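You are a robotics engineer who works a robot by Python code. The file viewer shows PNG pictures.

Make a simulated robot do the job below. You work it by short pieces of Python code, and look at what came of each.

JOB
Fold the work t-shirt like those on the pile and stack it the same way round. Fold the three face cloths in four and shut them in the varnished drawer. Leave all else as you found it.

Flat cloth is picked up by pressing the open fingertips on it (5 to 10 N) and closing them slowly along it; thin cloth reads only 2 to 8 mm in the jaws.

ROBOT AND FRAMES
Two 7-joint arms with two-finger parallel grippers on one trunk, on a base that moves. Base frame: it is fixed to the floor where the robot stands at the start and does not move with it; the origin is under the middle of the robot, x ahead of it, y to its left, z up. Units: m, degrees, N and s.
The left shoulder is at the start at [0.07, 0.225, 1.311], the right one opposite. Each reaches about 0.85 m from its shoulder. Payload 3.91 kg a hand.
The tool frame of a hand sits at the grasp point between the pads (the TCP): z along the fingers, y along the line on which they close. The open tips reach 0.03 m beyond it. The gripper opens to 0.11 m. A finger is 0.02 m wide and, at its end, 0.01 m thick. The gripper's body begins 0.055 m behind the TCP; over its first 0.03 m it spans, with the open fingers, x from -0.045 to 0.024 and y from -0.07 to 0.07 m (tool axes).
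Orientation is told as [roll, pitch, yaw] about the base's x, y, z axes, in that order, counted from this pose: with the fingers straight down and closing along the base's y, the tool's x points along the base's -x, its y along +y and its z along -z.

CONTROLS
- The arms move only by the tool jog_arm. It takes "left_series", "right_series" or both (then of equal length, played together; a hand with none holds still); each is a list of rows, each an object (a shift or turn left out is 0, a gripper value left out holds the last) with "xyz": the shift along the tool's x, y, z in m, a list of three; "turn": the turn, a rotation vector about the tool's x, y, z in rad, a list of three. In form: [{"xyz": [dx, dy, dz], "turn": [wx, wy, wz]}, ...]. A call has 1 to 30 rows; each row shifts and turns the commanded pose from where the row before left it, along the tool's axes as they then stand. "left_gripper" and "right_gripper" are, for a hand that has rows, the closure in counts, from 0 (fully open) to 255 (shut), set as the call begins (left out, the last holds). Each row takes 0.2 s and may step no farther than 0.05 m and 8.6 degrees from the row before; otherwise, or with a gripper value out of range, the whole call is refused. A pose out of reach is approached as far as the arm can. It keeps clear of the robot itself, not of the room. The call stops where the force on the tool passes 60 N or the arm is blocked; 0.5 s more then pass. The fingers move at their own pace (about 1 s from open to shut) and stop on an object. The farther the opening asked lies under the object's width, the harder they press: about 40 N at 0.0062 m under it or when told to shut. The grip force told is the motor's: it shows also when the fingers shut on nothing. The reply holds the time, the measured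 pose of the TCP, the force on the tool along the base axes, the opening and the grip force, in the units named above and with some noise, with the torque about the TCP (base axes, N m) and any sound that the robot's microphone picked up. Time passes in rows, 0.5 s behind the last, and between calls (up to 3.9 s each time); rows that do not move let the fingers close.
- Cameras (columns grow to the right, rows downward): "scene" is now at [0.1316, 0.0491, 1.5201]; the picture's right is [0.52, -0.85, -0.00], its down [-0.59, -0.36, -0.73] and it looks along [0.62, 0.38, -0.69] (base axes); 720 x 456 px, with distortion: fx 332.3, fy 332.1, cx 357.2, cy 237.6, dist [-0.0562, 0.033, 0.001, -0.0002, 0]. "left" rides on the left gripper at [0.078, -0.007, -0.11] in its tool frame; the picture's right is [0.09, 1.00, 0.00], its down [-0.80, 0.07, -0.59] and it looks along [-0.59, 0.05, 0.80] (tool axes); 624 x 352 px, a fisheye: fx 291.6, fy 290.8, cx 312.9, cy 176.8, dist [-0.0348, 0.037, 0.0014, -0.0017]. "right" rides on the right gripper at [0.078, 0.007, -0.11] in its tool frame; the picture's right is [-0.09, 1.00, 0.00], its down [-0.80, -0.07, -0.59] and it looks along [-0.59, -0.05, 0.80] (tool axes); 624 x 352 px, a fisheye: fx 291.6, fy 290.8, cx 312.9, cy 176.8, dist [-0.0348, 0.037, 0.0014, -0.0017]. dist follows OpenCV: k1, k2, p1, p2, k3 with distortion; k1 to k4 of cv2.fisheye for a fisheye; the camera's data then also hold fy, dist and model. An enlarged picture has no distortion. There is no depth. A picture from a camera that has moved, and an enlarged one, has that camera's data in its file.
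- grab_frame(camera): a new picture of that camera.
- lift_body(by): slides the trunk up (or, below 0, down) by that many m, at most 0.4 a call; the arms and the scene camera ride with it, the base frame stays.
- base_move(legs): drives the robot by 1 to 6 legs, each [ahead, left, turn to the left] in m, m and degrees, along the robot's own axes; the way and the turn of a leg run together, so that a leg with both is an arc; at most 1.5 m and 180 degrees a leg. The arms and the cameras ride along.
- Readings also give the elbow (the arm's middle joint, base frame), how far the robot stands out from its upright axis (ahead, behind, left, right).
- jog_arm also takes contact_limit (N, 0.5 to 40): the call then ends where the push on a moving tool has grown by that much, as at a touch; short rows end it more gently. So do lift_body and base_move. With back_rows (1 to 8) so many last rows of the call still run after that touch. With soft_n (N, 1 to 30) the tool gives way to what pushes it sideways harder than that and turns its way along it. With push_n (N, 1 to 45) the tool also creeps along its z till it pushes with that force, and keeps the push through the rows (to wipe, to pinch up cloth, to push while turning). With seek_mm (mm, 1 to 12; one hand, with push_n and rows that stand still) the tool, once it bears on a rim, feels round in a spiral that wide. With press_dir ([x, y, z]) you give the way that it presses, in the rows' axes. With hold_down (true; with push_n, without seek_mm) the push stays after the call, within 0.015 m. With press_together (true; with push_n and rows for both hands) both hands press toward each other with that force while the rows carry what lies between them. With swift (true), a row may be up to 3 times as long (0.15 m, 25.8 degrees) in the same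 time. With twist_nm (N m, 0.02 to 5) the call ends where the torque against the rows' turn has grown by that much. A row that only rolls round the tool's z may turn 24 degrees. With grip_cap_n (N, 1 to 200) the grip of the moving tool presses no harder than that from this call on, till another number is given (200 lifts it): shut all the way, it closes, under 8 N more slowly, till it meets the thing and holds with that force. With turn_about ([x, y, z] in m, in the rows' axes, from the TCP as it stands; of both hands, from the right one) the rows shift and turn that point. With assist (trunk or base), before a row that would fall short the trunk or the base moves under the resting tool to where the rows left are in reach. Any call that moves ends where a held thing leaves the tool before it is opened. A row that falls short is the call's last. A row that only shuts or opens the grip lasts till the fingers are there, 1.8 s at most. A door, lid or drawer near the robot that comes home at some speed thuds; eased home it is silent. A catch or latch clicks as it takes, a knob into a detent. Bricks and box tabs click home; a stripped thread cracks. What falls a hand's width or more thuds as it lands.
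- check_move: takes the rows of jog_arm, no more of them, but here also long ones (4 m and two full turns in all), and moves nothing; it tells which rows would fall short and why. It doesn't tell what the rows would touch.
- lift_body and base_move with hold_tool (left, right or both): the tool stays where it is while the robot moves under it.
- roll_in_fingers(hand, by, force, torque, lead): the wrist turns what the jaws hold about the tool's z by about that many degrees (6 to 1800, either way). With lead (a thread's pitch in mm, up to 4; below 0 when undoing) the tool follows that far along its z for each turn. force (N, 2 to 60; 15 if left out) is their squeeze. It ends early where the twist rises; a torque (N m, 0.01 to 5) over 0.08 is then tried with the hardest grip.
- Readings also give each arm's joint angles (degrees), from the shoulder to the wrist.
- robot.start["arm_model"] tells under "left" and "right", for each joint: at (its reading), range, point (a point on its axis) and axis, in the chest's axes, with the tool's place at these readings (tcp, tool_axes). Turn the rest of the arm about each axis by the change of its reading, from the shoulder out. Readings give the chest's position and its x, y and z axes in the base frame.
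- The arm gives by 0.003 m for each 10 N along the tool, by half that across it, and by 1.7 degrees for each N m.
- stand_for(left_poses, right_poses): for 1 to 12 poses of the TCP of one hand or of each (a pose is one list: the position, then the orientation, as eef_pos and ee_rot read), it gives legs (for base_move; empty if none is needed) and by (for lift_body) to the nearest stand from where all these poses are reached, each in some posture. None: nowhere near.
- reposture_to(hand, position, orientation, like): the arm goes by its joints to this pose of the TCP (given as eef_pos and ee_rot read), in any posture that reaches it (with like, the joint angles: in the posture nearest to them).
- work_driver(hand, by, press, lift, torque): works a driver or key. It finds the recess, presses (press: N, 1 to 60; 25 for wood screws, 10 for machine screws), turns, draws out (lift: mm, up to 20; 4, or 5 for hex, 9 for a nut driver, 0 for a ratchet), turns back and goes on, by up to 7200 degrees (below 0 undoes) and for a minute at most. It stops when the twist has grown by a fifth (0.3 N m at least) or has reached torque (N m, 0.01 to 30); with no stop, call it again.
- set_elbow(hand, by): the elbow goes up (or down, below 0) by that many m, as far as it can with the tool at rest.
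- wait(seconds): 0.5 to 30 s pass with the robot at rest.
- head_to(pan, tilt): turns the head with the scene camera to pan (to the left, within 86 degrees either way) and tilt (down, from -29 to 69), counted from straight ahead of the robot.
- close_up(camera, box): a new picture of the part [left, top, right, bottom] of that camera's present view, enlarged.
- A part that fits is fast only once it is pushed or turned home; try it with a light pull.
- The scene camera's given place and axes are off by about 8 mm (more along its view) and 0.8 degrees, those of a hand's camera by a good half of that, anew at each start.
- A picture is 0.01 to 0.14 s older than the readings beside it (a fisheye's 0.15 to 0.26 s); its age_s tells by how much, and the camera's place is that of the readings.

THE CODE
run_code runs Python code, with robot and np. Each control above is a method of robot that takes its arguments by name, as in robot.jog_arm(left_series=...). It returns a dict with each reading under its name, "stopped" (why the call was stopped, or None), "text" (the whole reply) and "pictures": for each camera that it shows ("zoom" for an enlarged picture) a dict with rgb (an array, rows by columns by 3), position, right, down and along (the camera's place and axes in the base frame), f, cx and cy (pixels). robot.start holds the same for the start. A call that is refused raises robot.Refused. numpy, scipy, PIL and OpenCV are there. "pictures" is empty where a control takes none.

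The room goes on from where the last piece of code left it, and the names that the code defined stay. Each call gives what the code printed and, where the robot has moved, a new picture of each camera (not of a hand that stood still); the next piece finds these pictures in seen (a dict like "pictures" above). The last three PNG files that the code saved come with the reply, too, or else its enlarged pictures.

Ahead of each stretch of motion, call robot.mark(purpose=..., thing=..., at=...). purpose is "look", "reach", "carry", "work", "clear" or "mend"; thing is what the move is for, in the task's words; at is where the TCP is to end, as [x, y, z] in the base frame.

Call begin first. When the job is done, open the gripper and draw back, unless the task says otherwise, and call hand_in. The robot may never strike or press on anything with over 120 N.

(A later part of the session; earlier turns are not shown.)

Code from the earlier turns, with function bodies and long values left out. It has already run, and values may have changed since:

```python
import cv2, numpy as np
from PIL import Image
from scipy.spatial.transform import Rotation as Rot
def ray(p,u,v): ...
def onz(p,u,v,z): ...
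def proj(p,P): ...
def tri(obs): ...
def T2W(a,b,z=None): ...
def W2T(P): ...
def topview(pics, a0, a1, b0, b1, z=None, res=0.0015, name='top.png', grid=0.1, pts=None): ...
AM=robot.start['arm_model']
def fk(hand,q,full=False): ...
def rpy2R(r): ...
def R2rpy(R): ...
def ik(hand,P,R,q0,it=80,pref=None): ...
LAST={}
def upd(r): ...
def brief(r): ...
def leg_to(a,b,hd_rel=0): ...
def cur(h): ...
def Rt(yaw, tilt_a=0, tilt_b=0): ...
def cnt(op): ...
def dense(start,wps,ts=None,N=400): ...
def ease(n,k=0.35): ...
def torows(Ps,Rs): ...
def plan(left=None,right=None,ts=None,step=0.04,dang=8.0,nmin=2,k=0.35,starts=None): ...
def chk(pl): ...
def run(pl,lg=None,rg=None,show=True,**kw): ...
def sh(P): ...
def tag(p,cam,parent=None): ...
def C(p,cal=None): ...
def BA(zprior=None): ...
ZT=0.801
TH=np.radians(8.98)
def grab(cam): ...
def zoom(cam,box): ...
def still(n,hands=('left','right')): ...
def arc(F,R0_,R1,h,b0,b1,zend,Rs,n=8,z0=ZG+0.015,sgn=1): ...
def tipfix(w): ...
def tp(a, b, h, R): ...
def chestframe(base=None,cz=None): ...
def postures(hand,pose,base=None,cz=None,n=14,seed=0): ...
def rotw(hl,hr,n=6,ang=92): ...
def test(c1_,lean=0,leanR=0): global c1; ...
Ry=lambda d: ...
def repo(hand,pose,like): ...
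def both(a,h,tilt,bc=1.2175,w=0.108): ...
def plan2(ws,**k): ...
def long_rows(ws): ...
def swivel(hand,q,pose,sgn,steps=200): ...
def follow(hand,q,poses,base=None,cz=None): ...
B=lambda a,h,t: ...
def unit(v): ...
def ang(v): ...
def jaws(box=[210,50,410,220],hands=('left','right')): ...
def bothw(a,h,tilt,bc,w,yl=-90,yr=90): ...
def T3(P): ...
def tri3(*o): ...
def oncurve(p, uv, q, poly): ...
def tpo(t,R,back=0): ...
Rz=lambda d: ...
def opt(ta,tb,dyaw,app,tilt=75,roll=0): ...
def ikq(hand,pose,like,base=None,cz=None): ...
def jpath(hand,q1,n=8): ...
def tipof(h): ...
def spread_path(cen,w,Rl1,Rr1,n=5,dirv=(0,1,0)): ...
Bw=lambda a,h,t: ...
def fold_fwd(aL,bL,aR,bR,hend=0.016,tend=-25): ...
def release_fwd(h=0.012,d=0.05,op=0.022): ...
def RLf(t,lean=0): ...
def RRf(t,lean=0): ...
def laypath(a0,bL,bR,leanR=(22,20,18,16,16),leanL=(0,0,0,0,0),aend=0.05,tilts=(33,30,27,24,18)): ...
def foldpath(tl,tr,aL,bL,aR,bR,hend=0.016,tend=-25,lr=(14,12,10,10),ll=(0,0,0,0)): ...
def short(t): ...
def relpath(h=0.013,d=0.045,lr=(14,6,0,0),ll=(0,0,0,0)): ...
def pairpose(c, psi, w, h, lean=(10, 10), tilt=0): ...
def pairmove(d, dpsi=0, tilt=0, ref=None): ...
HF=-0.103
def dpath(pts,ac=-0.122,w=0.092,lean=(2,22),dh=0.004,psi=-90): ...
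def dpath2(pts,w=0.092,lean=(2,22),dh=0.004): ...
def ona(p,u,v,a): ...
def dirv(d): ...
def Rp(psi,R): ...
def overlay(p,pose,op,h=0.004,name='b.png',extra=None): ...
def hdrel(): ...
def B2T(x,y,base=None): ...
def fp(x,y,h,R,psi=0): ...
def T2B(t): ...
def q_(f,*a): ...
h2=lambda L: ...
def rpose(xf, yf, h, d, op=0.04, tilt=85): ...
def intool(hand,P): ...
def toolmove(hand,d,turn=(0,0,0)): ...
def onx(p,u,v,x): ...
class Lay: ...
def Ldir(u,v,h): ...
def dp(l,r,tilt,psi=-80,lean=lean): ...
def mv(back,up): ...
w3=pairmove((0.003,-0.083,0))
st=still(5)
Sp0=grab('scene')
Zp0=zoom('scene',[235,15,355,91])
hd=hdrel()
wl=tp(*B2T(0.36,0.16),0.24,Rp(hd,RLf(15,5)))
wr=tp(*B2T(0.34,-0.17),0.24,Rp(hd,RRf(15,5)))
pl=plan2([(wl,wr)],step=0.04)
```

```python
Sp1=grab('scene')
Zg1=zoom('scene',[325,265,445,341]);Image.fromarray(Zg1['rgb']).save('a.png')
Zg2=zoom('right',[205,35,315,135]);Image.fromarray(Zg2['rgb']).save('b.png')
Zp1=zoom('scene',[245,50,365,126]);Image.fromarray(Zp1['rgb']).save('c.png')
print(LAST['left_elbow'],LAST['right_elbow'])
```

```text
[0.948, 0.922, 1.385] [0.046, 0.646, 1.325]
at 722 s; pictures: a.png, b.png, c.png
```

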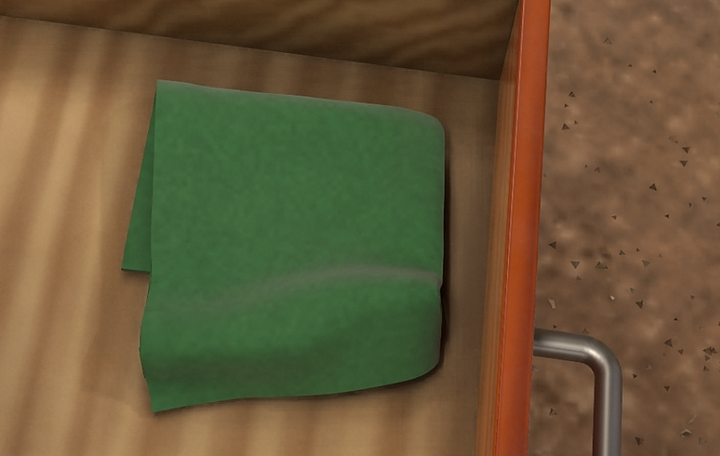

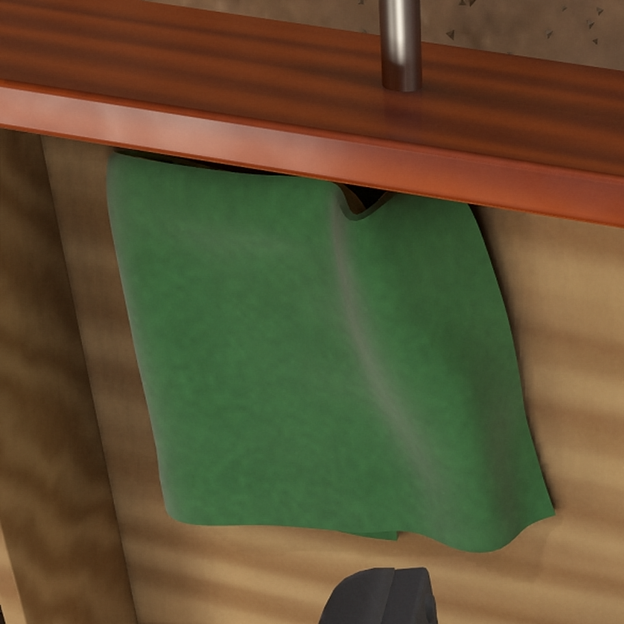

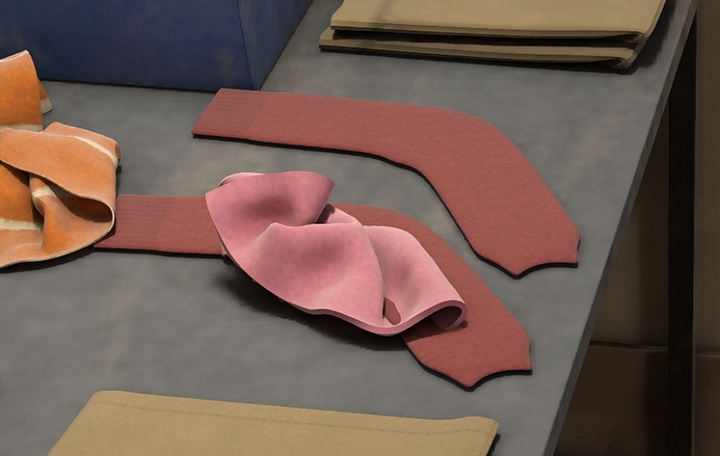

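```python
Zg3=zoom('right',[235,40,305,90]);im=Zg3['rgb'].astype(float);Image.fromarray(np.clip(255*(im/255)**0.55,0,255).astype(np.uint8)).save('a.png')
Zg4=zoom('left',[300,80,400,170]);im=Zg4['rgb'].astype(float);Image.fromarray(np.clip(255*(im/255)**0.7,0,255).astype(np.uint8)).save('b.png')
Zg5=zoom('scene',[380,295,420,335]);im=Zg5['rgb'].astype(float);Image.fromarray(np.clip(255*(im/255)**0.6,0,255).astype(np.uint8)).save('c.png')
```

```text
at 722 s; pictures: a.png, b.png, c.png
```

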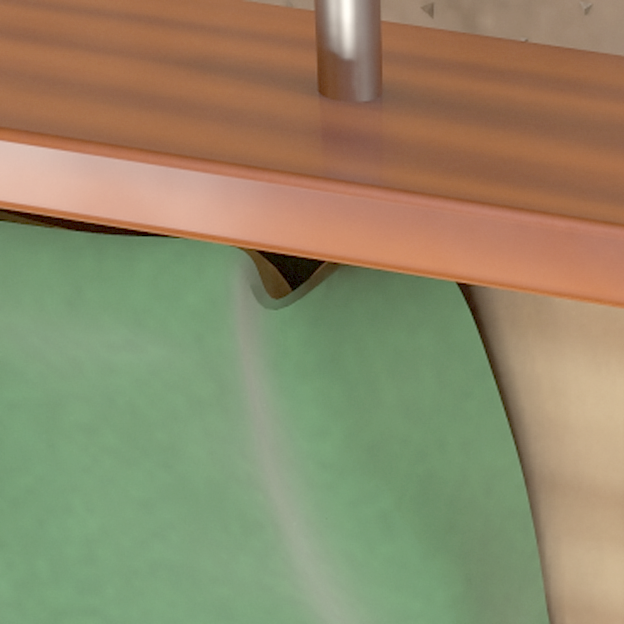

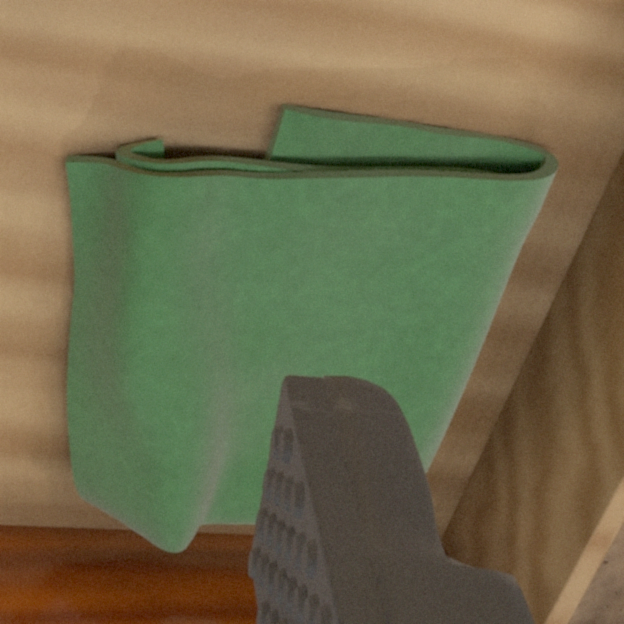

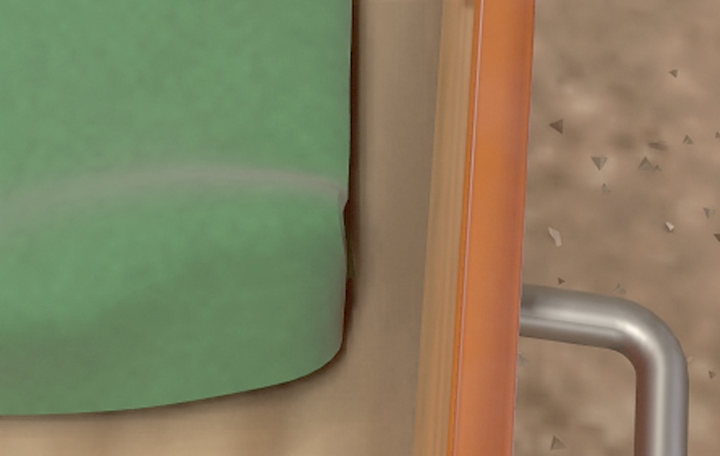

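```python
P=tri3((Zg4,175,552),(Zg3,272,305),(Zg5,340,190));print('peak H',P[2]-ZT-HF)
for u0,u1 in [((225,186),(205,195)),((364,176),(334,182)),((513,387),(471,385)),((629,268),(578,263)),((216,145),(192,131)),((508,312),(466,310)),((540,420),(498,423))]:
    tri3((Zp0,*u0),(Zp1,*u1))
print(leg_to(-0.66,0.62,-70))
```

```text
[-0.2562  0.1954 -0.0619] err [0.003  0.0014 0.0033]
peak H 0.041145367116753664
   [ 0.32   -0.6826  0.0673] err [0.0004 0.0004]
   [ 0.2392 -0.7255  0.0612] err [0. 0.]
   [ 0.1114 -0.5801  0.0027] err [0.0005 0.0005]
   [ 0.0645 -0.7327  0.0112] err [0.0004 0.0004]
   [ 0.4076 -0.8916  0.0063] err [0.0003 0.0003]
   [ 0.1306 -0.6547  0.0134] err [0.0005 0.0005]
   [ 0.0795 -0.5203  0.0148] err [0. 0.]
[-0.02049484924355261, -0.441970023413384, 10.980000000000004]
at 722 s; pictures: none, as the robot has not moved
```

```python
for k in ['S0','S1','S2','S3','S4','S5','S6','S7','S8','S9','S10','S']:
    p_=globals()[k];al=np.array(p_['along']);print(k,T3(np.array(p_['position'])).round(2),round(np.degrees(np.arctan2(al[1],al[0])-TH)),round(np.degrees(np.arcsin(-al[2]))))
HLn=grab('left');Image.fromarray(cv2.resize(HLn['rgb'],None,fx=1.5,fy=1.5)).save('b.png')
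Zt=zoom('scene',[520,20,720,300]);Image.fromarray(Zt['rgb']).save('a.png')
```

```text
S0 [-0.67 -0.2   0.72] 22 43
S1 [-0.68 -0.29  0.73] -34 35
S2 [-0.7  -0.15  0.74] 53 30
S3 [-0.7  -0.24  0.69] -9 69
S4 [-0.21  1.06  0.71] 1 52
S5 [-0.21  1.06  0.7 ] 1 52
S6 [-0.21  1.06  0.7 ] 0 53
S7 [-0.4   1.22  0.7 ] 0 53
S8 [-0.12  0.19  0.7 ] 0 53
S9 [-0.37  0.85  0.7 ] -1 53
S10 [-0.49  0.51  0.7 ] -1 53
S [-0.2   0.58  0.61] -81 53
at 722 s; pictures: b.png, a.png
```

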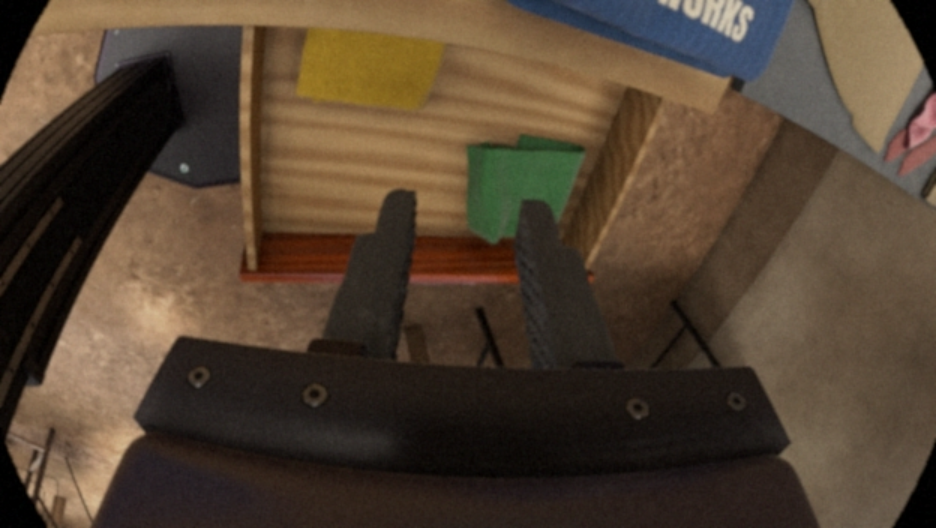

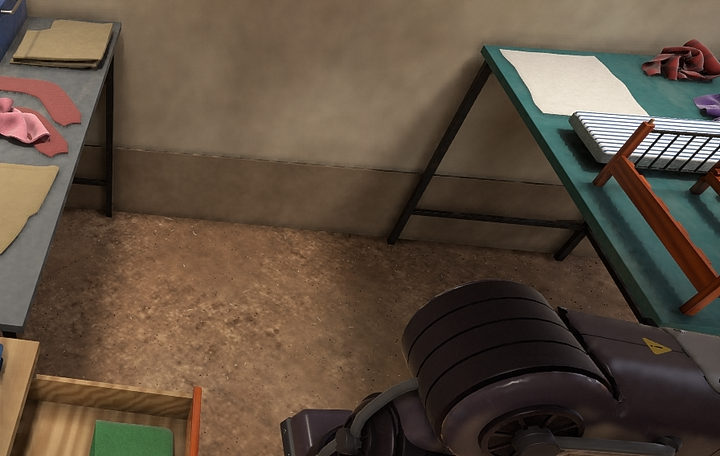

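```python
def legs_to(pts):
    keep=list(LAST['robot x, y, heading']);out=[]
    for a,b,h in pts:
        out.append(leg_to(a,b,h));LAST['robot x, y, heading']=[*T2W(a,b)[:2],h+np.degrees(TH)]
    LAST['robot x, y, heading']=keep;return out
legs=legs_to([(-0.63,0.6,-75),(-0.63,0.02,-55)]);print(legs)
robot.mark(purpose='reach',thing='pink face cloth',at=T2W(0.3,-0.68,ZT+0.24).round(3).tolist())
r=robot.base_move(legs=legs);brief(r)
Sp2=grab('scene');uv=proj(Sp2,T2W(0.24,-0.69,ZT+0.03))[0];print(uv)
Zp2=zoom('scene',[uv[0]-60,uv[1]-38,uv[0]+60,uv[1]+38]);Image.fromarray(Zp2['rgb']).save('a.png')
```

```text
[[0.024620821260539442, -0.4167740735579468, 5.979999999999997], [0.5283367770978921, -0.24636748524567761, 20.000000000000004]]
t 728.5 stopped None
  left ab [-0.2987 -0.1709] z 1.0706 rot [15.1, -4.6, -136.6] F [0.3, -1.7, -2.1] open 0.0343 gf 0.2 q [101.3, 56.5, -109.3, 140.5, -71.9, -18.0, 80.5]
  right ab [-0.5835 -0.3491] z 1.0696 rot [-14.9, -4.6, 46.0] F [0.0, 1.4, 0.8] open 0.0317 gf 0.1 q [78.5, 60.9, -85.8, 143.9, -83.9, -22.1, 80.3]
  base ab [-0.6398  0.0206] hd -45.3 chest z 1.3559 out [0.39, 0.26, 0.54, 0.54]
[270.9031 145.6185]
at 729 s; pictures: scene, right, left, a.png
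```

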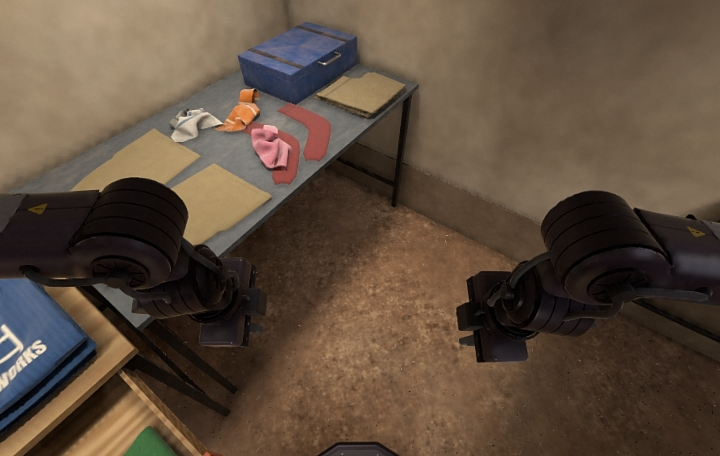

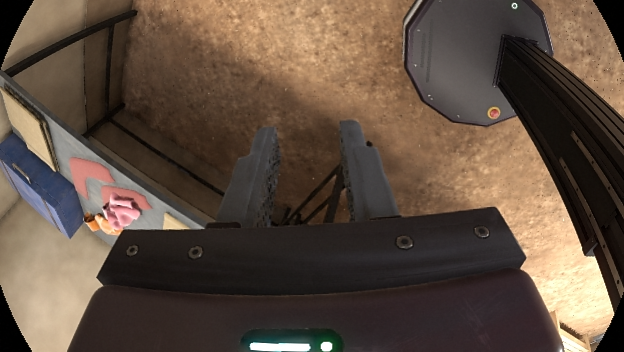

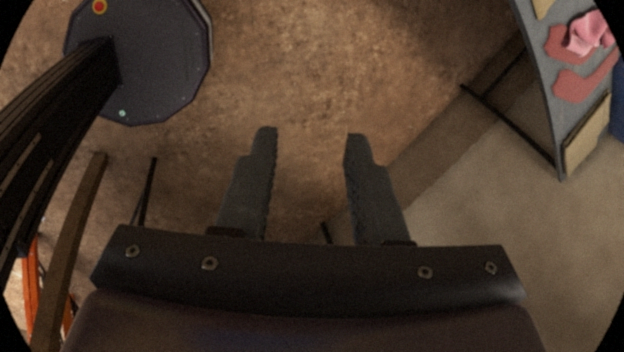

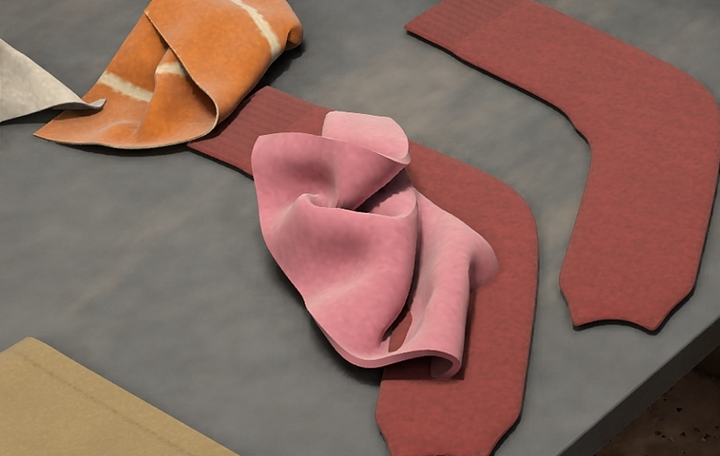

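```python
Zp2b=zoom('scene',[235,118,315,176]);Image.fromarray(Zp2b['rgb']).save('a.png')
Zp2r=zoom('right',[85,175,155,245]);Image.fromarray(Zp2r['rgb']).save('b.png')
Zp2l=zoom('left',[550,0,624,74]);Image.fromarray(Zp2l['rgb']).save('c.png')
```

```text
at 729 s; pictures: a.png, b.png, c.png
```

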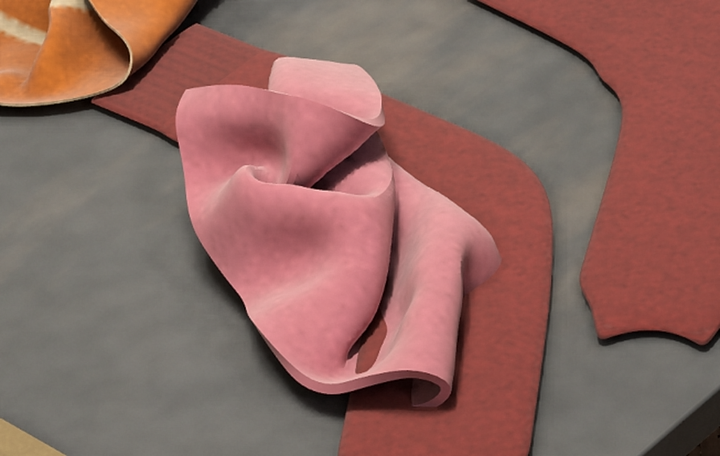

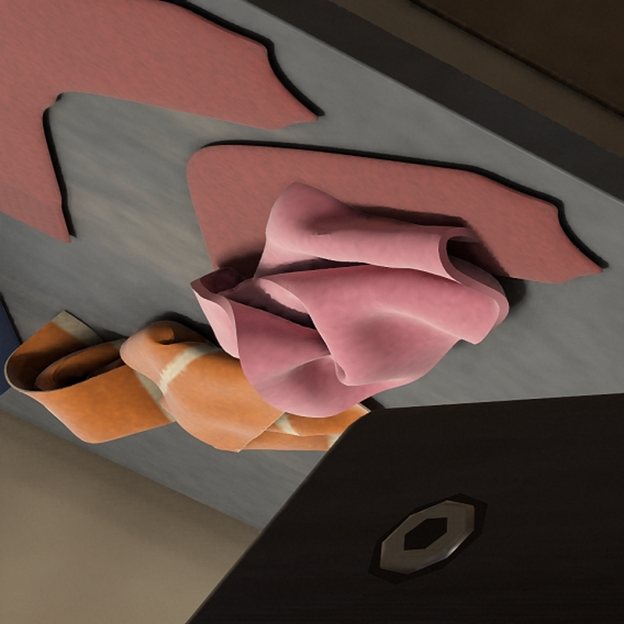

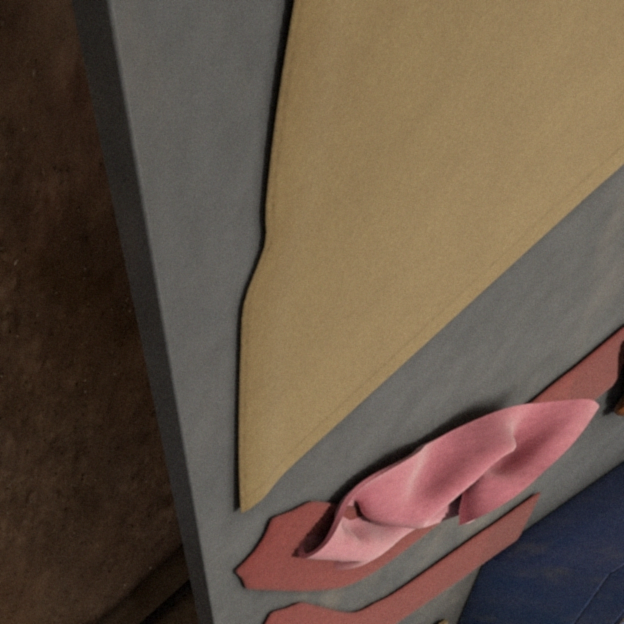

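```python
r=robot.base_move(legs=legs_to([(-0.22,-0.53,-22)]));brief(r)
def zat(cam,P,hw,name=None):
    p=grab(cam);uv=proj(p,P)[0];H_,W_=p['rgb'].shape[:2];hh=hw*(0.633 if cam=='scene' else 1)
    u=np.clip(uv[0],hw,W_-hw);v=np.clip(uv[1],hh,H_-hh)
    z=zoom(cam,[u-hw,v-hh,u+hw,v+hh])
    if name: Image.fromarray(z['rgb']).save(name)
    return z
PK=T2W(0.24,-0.69,ZT+0.03)
Sp3=grab('scene');Zp3=zat('scene',PK,85,'a.png');Zp3l=zat('left',PK,90,'b.png');Zp3r=zat('right',PK,90,'c.png')
```

```text
t 733.7 stopped None
  left ab [ 0.1694 -0.5161] z 1.0706 rot [15.1, -4.6, -104.7] F [0.8, -3.0, -1.8] open 0.0343 gf 0.1 q [101.3, 56.5, -109.3, 140.5, -71.9, -18.0, 80.5]
  right ab [ 0.0219 -0.818 ] z 1.0696 rot [-14.9, -4.6, 77.9] F [0.0, 0.5, 0.8] open 0.0317 gf 0.0 q [78.5, 60.9, -85.8, 143.9, -83.9, -22.1, 80.3]
  base ab [-0.22   -0.5322] hd -13.5 chest z 1.3559 out [0.39, 0.26, 0.54, 0.54]
at 734 s; pictures: scene, right, left, a.png, b.png, c.png
```

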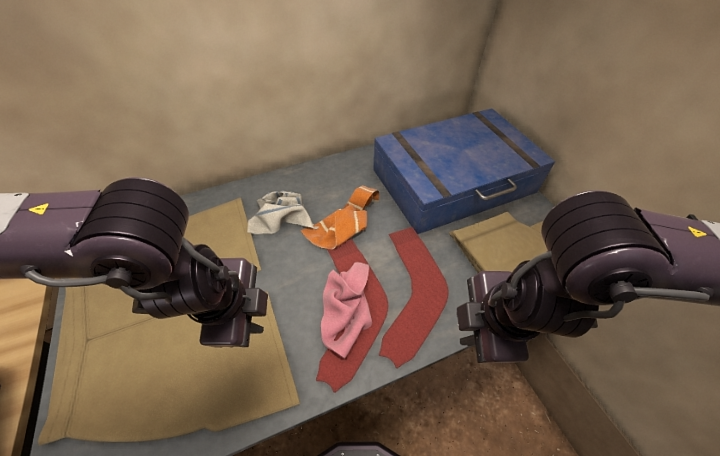

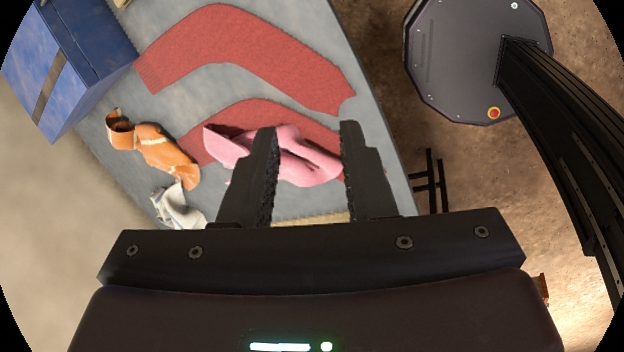

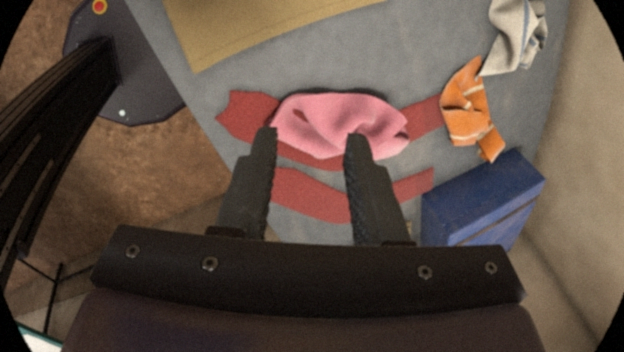

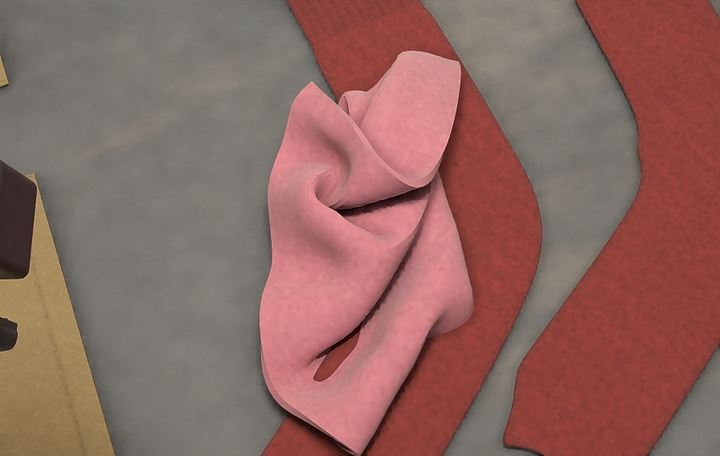

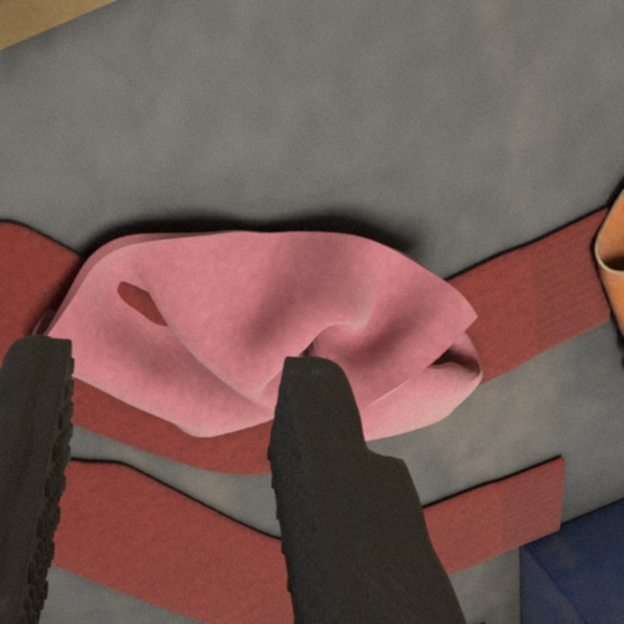

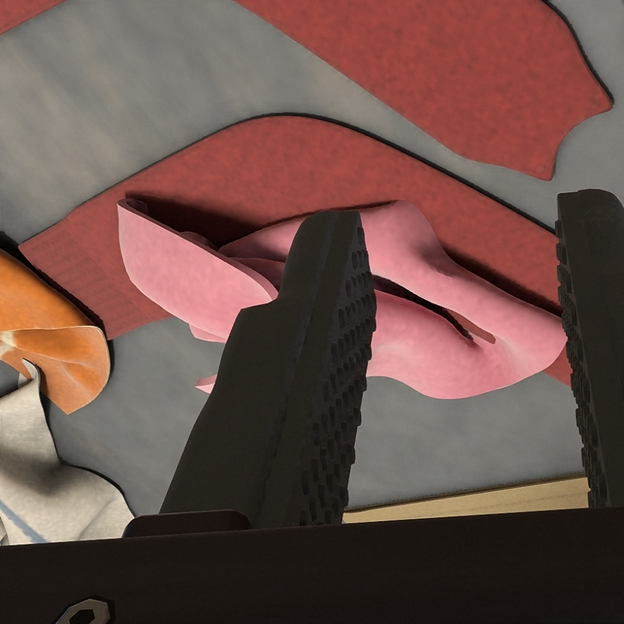

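```python
Pc=tri3((Zp3,311,82),(Zp3l,478,318),(Zp3r,196,385))
tri3((Zp3,460,63),(Zp3r,118,203))
Pm=Pc+np.array([-0.025,-0.02,-0.012])
Zc3=zat('scene',Pm,40,'a.png');Zc3l=zat('left',Pm,42,'b.png');Zc3r=zat('right',Pm,45,'c.png')
```

```text
[ 0.3218 -0.6935  0.0618] err [0.0014 0.001  0.0008]
   [ 0.326  -0.7895  0.0192] err [0.0004 0.0004]
at 734 s; pictures: a.png, b.png, c.png
```

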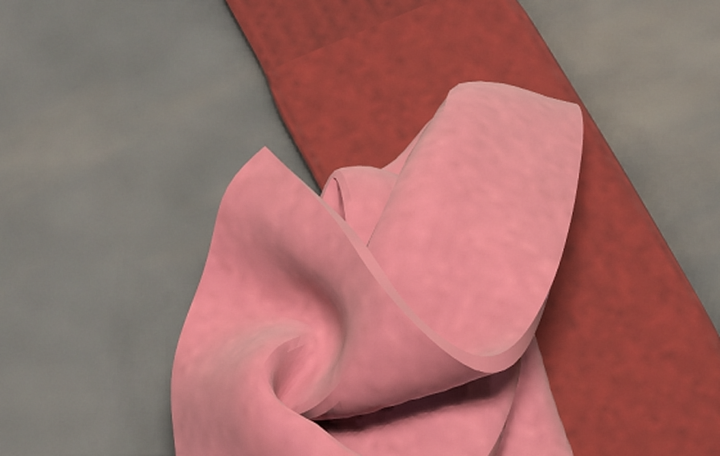

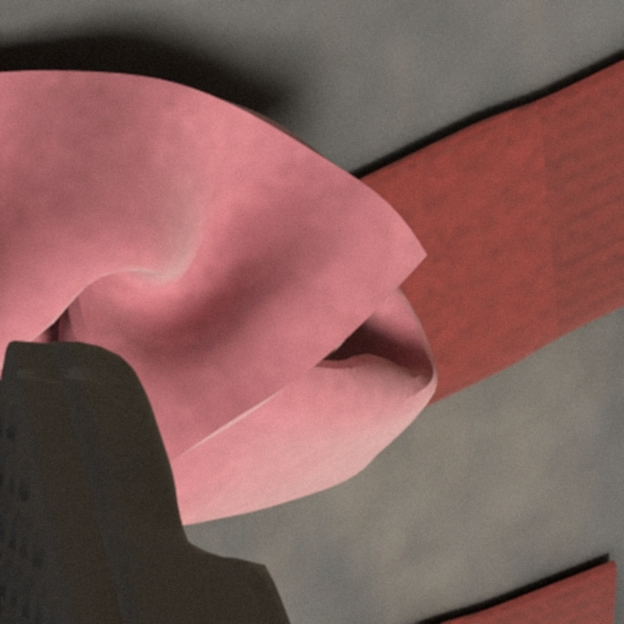

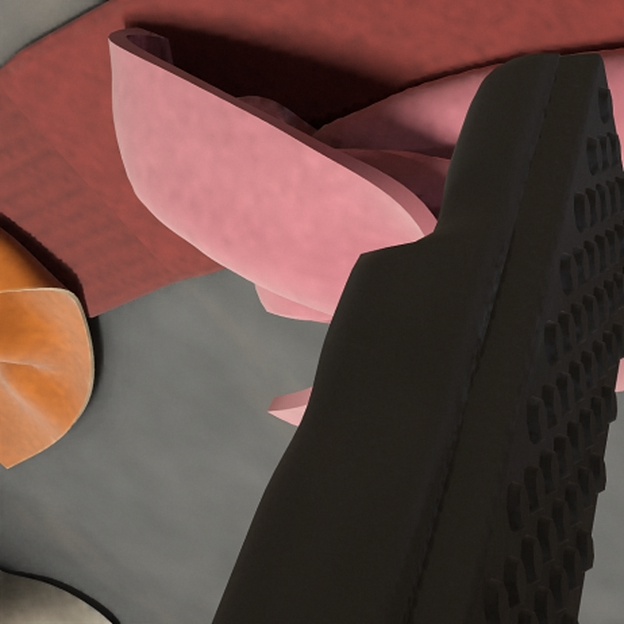

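```python
Pc=tri3((Zc3,265,147),(Zc3l,427,255),(Zc3r,268,409))
E1l=[(427,255),(330,355),(250,410),(175,458)]
E2l=[(427,255),(395,208),(340,172),(260,120),(180,85),(100,73),(0,72)]
print('E1');E1=[oncurve(Zc3,uv,Zc3l,E1l) for uv in [(292,171),(320,195),(365,248),(420,325)]]
print('E2');E2=[oncurve(Zc3,uv,Zc3l,E2l) for uv in [(248,163),(232,180),(220,205),(205,265),(178,340)]]
# cross-check with the earlier views
for nm,z_ in(('a',Zp2b),('b',Zp1),('c',Zp2r)):
    im=np.ascontiguousarray(z_['rgb']).copy()
    for P_ in [Pc]+E1+E2: cv2.circle(im,tuple(proj(z_,P_)[0].round().astype(int)),3,(0,255,255),1)
    Image.fromarray(im).save(nm+'.png')
```

```text
[ 0.3222 -0.6936  0.0614] err [0.001  0.0012 0.0008]
E1
   [ 0.311  -0.6964  0.0646] err 0.0001
   [ 0.2986 -0.7     0.0687] err 0.0002
   [ 0.2777 -0.7047  0.0716] err 0.0001
   [ 0.255  -0.7106  0.0696] err 0.0026
E2
   [ 0.3173 -0.6862  0.0659] err 0.0
   [ 0.3154 -0.6808  0.0634] err 0.0
   [ 0.3122 -0.6758  0.0584] err 0.0
   [ 0.3034 -0.6675  0.0462] err 0.0001
   [ 0.2895 -0.6541  0.037 ] err 0.0001
at 734 s; pictures: a.png, b.png, c.png
```

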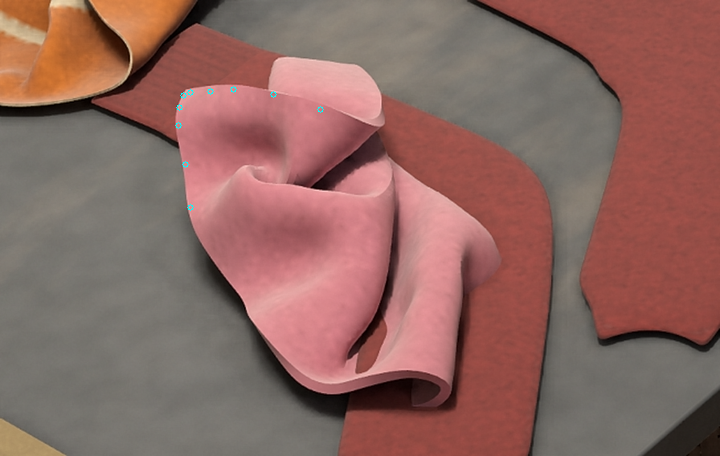

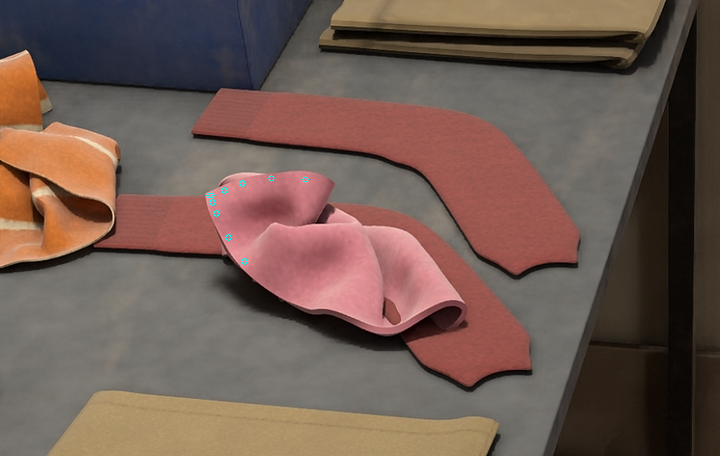

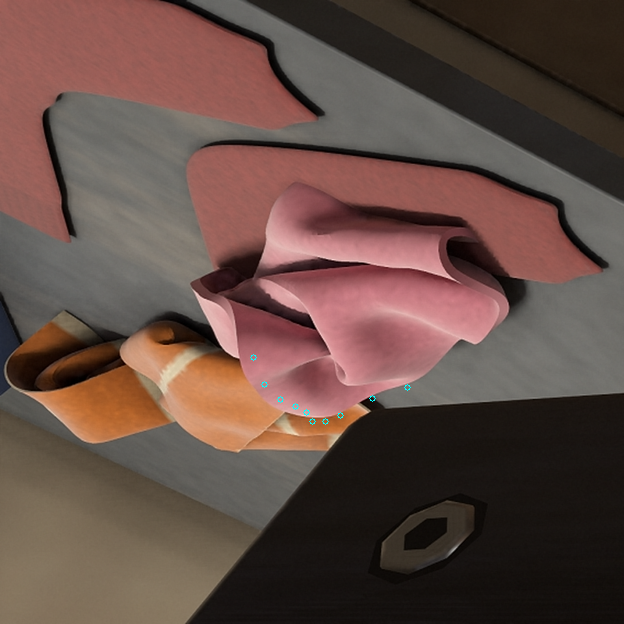

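```python
Rab=Rot.from_euler('z',TH).as_matrix()
e1=unit(E1[1]-Pc+ (E1[2]-Pc)*0.5);print('e1',Rab.T@e1)
pin=E2[3]-E1[1];pin-=e1*(pin@e1);pin=unit(pin);print('in',Rab.T@pin)
tri3((Zc3,337,172),(Zc3l,402,290),(Zc3r,258,287))
def gripR(ang):
    x=-e1;dn=np.array([0,0,-1.]);dn=unit(dn-x*(dn@x));s=unit(pin-dn*(pin@dn))
    z=dn*np.cos(np.radians(ang))+s*np.sin(np.radians(ang));return np.column_stack([x,np.cross(z,x),z])
TIP=E1[0]+e1*0.007+pin*0.021
print('tip',T3(TIP))
for an in(35,45):
    Rg=gripR(an);g=(TIP-Rg[:,2]*0.03,Rg);pre=(g[0]-Rg[:,2]*0.06,Rg)
    print(an,R2rpy(Rg),short(robot.check_move(**plan(left=[pre,g],step=0.05))['text']))
    postures('left',g,n=8)
```

```text
e1 [-0.936  -0.2439  0.2539]
in [-0.3433  0.7919 -0.5051]
   [ 0.323  -0.7161  0.0386] err [0.0039 0.0036 0.0021]
tip [ 0.2972 -0.6815  0.0558]
35 [ -35.      -14.7057 -156.4162] left hand would fall short: row 8, 9, 10, 11, 12, 13 (row 8: joint 3 at its end (1 is at the sh
    left none
45 [ -45.      -14.7057 -156.4162] left hand would fall short: row 9, 10, 11, 12, 13, 14, 15 (row 9: joint 3 at its end (1 is at t
    left none
at 734 s; pictures: scene
```

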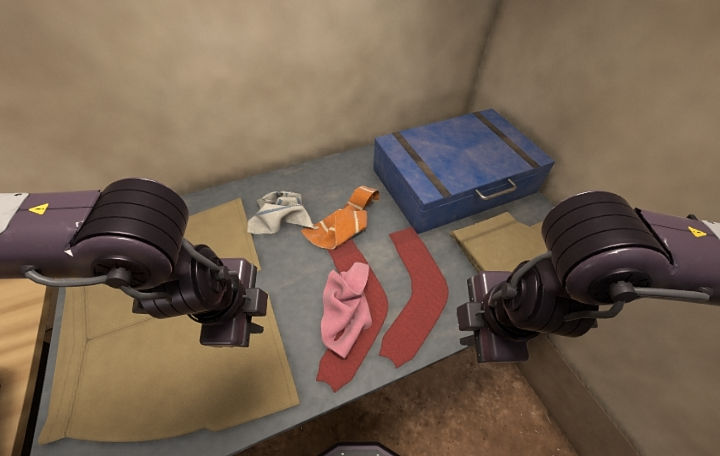

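```python
Rg=gripR(40);g=(TIP-Rg[:,2]*0.03,Rg);pre=(g[0]-Rg[:,2]*0.06,Rg)
print('right here');postures('right',g,n=10)
for base,cz in [((-0.22,-0.53,-22),1.25),((-0.12,-0.6,-22),1.3),((-0.12,-0.75,-22),1.3),((-0.15,-0.8,-5),1.3),((-0.1,-0.7,-35),1.3),((-0.1,-0.8,-15),1.3)]:
    print(base,cz);postures('left',g,base=base,cz=cz,n=7)
print(robot.stand_for(left_poses=[list(p_[0])+list(R2rpy(p_[1])) for p_ in(pre,g)])['text'])
```

```text
right here
    right none
(-0.22, -0.53, -22) 1.25
    left none
(-0.12, -0.6, -22) 1.3
    left none
(-0.12, -0.75, -22) 1.3
    left [  89.    7. -139.   74.  -81.   32.   -1.] margin 3 elbow [ 0.37  0.25 -0.02]
(-0.15, -0.8, -5) 1.3
    left none
(-0.1, -0.7, -35) 1.3
    left [  89.   20. -135.   85.  -79.   29.   10.] margin 5 elbow [ 0.35  0.32 -0.02]
(-0.1, -0.8, -15) 1.3
    left [  90.    6. -139.   79.  -81.   28.   -2.] margin 3 elbow [ 0.37  0.24 -0.01]
legs: [[0.225, -0.075, 0.0]]
by: 0.0
at 734 s; pictures: scene
```

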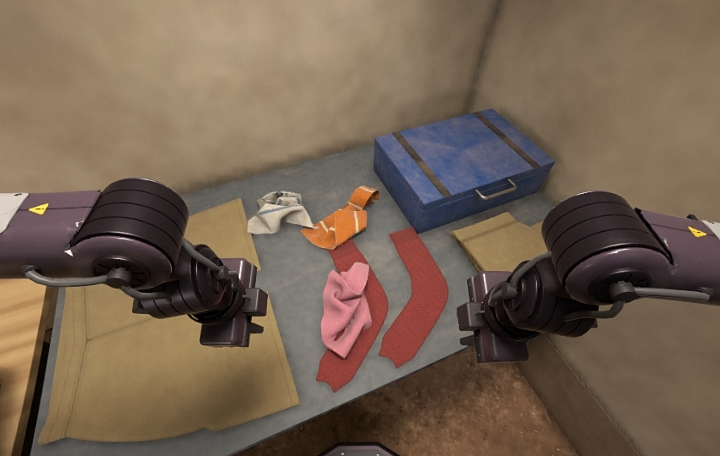

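```python
def best(hand,pose,base,cz,seeds):
    c,Rc=chestframe(base,cz);P=Rc.T@(pose[0]-c);R=Rc.T@pose[1];lo,hi=np.array(AM[hand]['range']).T;b=(-1,None)
    for q0 in seeds:
        q,e,er=ik(hand,P,R,q0,it=40)
        if e<0.002 and er<1:
            m=np.min(np.minimum(q-lo,hi-q))
            if m>b[0]:b=(round(m),q.round(0))
    return b
print(AM['left']['range'],AM['right']['range'])
for lean_ in(15,0):
  Rg=Rp(-76,RLf(-40,lean_));g=(TIP-Rg[:,2]*0.03,Rg)
  for base,cz in [((-0.22,-0.53,-22),1.2),((-0.1,-0.55,-45),1.25),((-0.1,-0.65,-45),1.25),((-0.1,-0.7,-30),1.2),((-0.1,-0.7,-30),1.35),((-0.05,-0.65,-50),1.3),((-0.12,-0.6,0),1.3),((-0.12,-0.65,20),1.3)]:
    print(lean_,base,cz,'L',best('left',g,base,cz,[[89,20,-125,85,-79,29,10],LAST['left_joint angles']]),'R',best('right',g,base,cz,[[70,20,-90,90,-60,0,150],[70,20,-90,90,-60,0,-120]]))
```

```text
[[-66.0, 170.0], [-23.0, 147.0], [-147.0, 147.0], [2.0, 144.0], [-84.0, 84.0], [-115.0, 115.0], [-172.0, 172.0]] [[-66.0, 170.0], [-23.0, 147.0], [-147.0, 147.0], [2.0, 144.0], [-84.0, 84.0], [-115.0, 115.0], [-172.0, 172.0]]
15 (-0.22, -0.53, -22) 1.2 L (-1, None) R (-1, None)
15 (-0.1, -0.55, -45) 1.25 L (6, array([  96.,   12., -139.,   74.,  -78.,   50.,   21.])) R (-1, None)
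15 (-0.1, -0.65, -45) 1.25 L (5, array([  97.,   33., -135.,   94.,  -79.,   35.,   24.])) R (-1, None)
15 (-0.1, -0.7, -30) 1.2 L (6, array([ 107.,   15., -140.,   94.,  -78.,   45.,   19.])) R (1, array([  86.,  -22., -112.,   49.,  -65.,   53.,  -62.]))
15 (-0.1, -0.7, -30) 1.35 L (4, array([  80.,   11., -134.,   68.,  -80.,   30.,   11.])) R (-1, None)
15 (-0.05, -0.65, -50) 1.3 L (7, array([  85.,   40., -127.,   99.,  -77.,   24.,   32.])) R (-1, None)
15 (-0.12, -0.6, 0) 1.3 L (-1, None) R (17, array([ 67.,  35., -94.,  74., -67.,  29., -71.]))
15 (-0.12, -0.65, 20) 1.3 L (-1, None) R (33, array([  77.,   60., -114.,   97.,  -41.,   30.,  -52.]))
0 (-0.22, -0.53, -22) 1.2 L (-1, None) R (20, array([  87.,   -0., -114.,   39.,  -64.,   55.,  -78.]))
0 (-0.1, -0.55, -45) 1.25 L (4, array([  98.,    6., -139.,   79.,  -80.,   41.,   27.])) R (6, array([  79.,  -17., -110.,   44.,  -66.,   44.,  -83.]))
0 (-0.1, -0.65, -45) 1.25 L (5, array([ 100.,   25., -137.,  100.,  -79.,   27.,   33.])) R (-1, None)
0 (-0.1, -0.7, -30) 1.2 L (6, array([ 110.,    9., -139.,  102.,  -78.,   35.,   28.])) R (19, array([ 74.,  -3., -91.,  72., -65.,  20., -58.]))
0 (-0.1, -0.7, -30) 1.35 L (4, array([  81.,    8., -135.,   77.,  -80.,   18.,   21.])) R (10, array([ 58., -13., -95.,  44., -62.,  16., -80.]))
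0 (-0.05, -0.65, -50) 1.3 L (7, array([  88.,   30., -132.,  103.,  -77.,   18.,   42.])) R (-1, None)
0 (-0.12, -0.6, 0) 1.3 L (-1, None) R (27, array([ 54.,  48., -79.,  92., -57.,  13., -67.]))
0 (-0.12, -0.65, 20) 1.3 L (-1, None) R (36, array([ 39.,  71., -73., 108., -41.,  10., -58.]))
at 734 s; pictures: none, as the robot has not moved
```

```python
Rg=gripR(42);g=(TIP-Rg[:,2]*0.03,Rg);pre=(g[0]-Rg[:,2]*0.06,Rg)
for base in[(-0.14,-0.63,15),(-0.16,-0.63,25),(-0.12,-0.6,10),(-0.15,-0.66,20)]:
    print(base,[best('right',p_,base,1.356,[[70,40,-90,90,-60,0,-60]]) for p_ in(pre,g)])
```

```text
(-0.14, -0.63, 15) [(26, array([ 59.,  57., -89.,  81., -58.,  32., -62.])), (31, array([ 53.,  51., -88.,  79., -53.,  27., -61.]))]
(-0.16, -0.63, 25) [(31, array([ 53.,  70., -85.,  85., -53.,  34., -61.])), (37, array([ 47.,  64., -85.,  83., -47.,  30., -59.]))]
(-0.12, -0.6, 10) [(24, array([ 61.,  54., -91.,  81., -60.,  32., -65.])), (29, array([ 55.,  49., -90.,  79., -55.,  27., -64.]))]
(-0.15, -0.66, 20) [(29, array([ 56.,  60., -86.,  83., -55.,  30., -58.])), (34, array([ 51.,  54., -86.,  81., -50.,  26., -57.]))]
at 734 s; pictures: none, as the robot has not moved
```

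```python
robot.mark(purpose='reach',thing='pink face cloth',at=g[0].round(3).tolist())
r=robot.base_move(legs=legs_to([(-0.15,-0.63,18)]));brief(r)
Sp4=grab('scene');Zc4=zat('scene',Pm,45,'a.png')
pl=plan(right=[pre],step=0.04);chk(pl)
print(T3(pre[0]),tipof('right'))
print(follow('right',LAST['right_joint angles'],[(P_,R_) for P_,R_ in zip(*(lambda f:(f[0](np.linspace(0,1,8)),f[1](np.linspace(0,1,8)).as_matrix()))(dense(cur('right'),[pre])))]))
print(proj(Zc4,Pc))
```

```text
t 736.5 stopped None
  left ab [ 0.1312 -0.3596] z 1.0708 rot [15.1, -4.6, -63.1] F [2.8, -1.4, -2.1] open 0.0343 gf 0.0 q [101.3, 56.6, -109.3, 140.5, -71.9, -18.0, 80.5]
  right ab [ 0.2213 -0.6834] z 1.0698 rot [-14.9, -4.6, 119.5] F [-1.6, 1.1, 0.5] open 0.0317 gf 0.2 q [78.5, 61.0, -85.8, 143.9, -84.0, -22.1, 80.3]
  base ab [-0.1456 -0.6303] hd 28.2 chest z 1.3559 out [0.39, 0.26, 0.54, 0.54]
14 rows: every row is in reach
[ 0.3288 -0.7355  0.1205] [ 0.2277 -0.6785  0.2399]
(array([  65.9603,   62.7415, -100.8236,   84.6484,  -48.6876,   35.4422,
        -56.9618]), np.float64(2.4196749845665633e-16), np.float64(1.43724596072592e-14))
[[331.9869 102.1802]]
at 736 s; pictures: scene, right, left, a.png
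```

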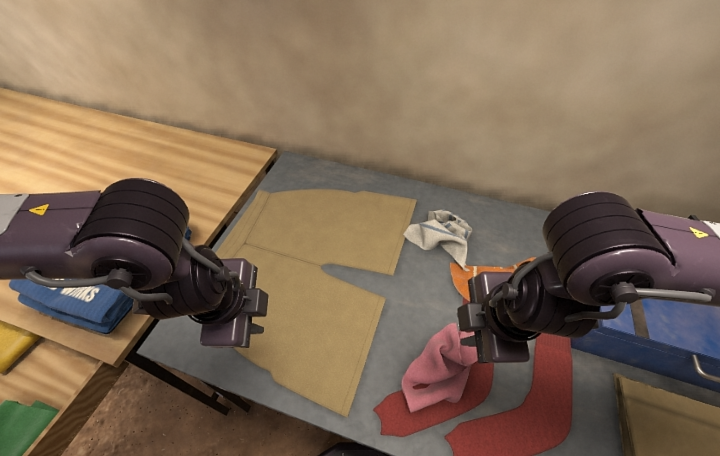

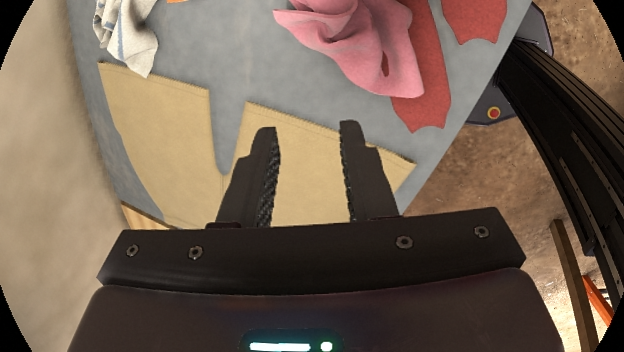

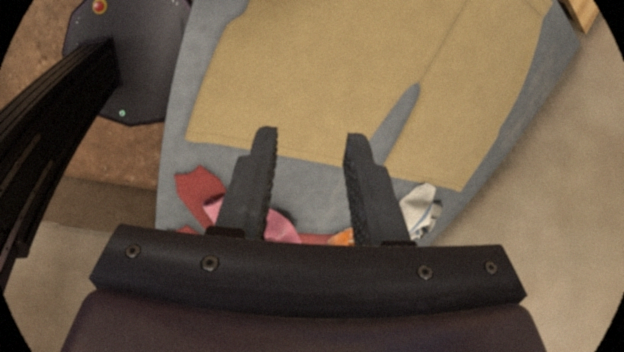

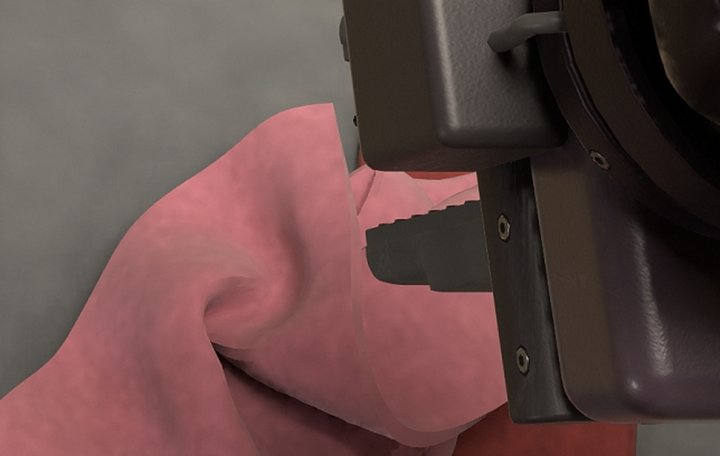

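```python
r=run(pl)
Zr5=zoom('right',[200,30,420,250]);im=overlay(Zr5,g,0.032,name=None)
for P_ in [Pc]+E1+E2: cv2.circle(im,tuple(proj(Zr5,P_)[0].round().astype(int)),3,(0,255,255),1)
Image.fromarray(im).save('a.png')
Zs5=zat('scene',Pm,45,'b.png')
```

```text
t 739.7 stopped None
  left ab [ 0.1313 -0.3602] z 1.071 rot [15.1, -4.5, -63.1] F [2.5, -0.4, -2.3] open 0.0343 gf 0.1 q [101.3, 56.6, -109.4, 140.7, -71.9, -18.1, 80.6]
  right ab [ 0.3289 -0.7357] z 0.9213 rot [-42.1, -14.9, -156.6] F [-5.5, -1.4, -2.1] open 0.0317 gf 0.1 q [66.2, 63.5, -101.4, 85.5, -48.0, 35.5, -56.6]
  base ab [-0.1455 -0.6304] hd 28.2 chest z 1.3562 out [0.53, 0.26, 0.54, 0.55]
   ["right joints allow a turn about the tool's z of: [240.0, -130.0]"]
at 740 s; pictures: scene, right, a.png, b.png
```

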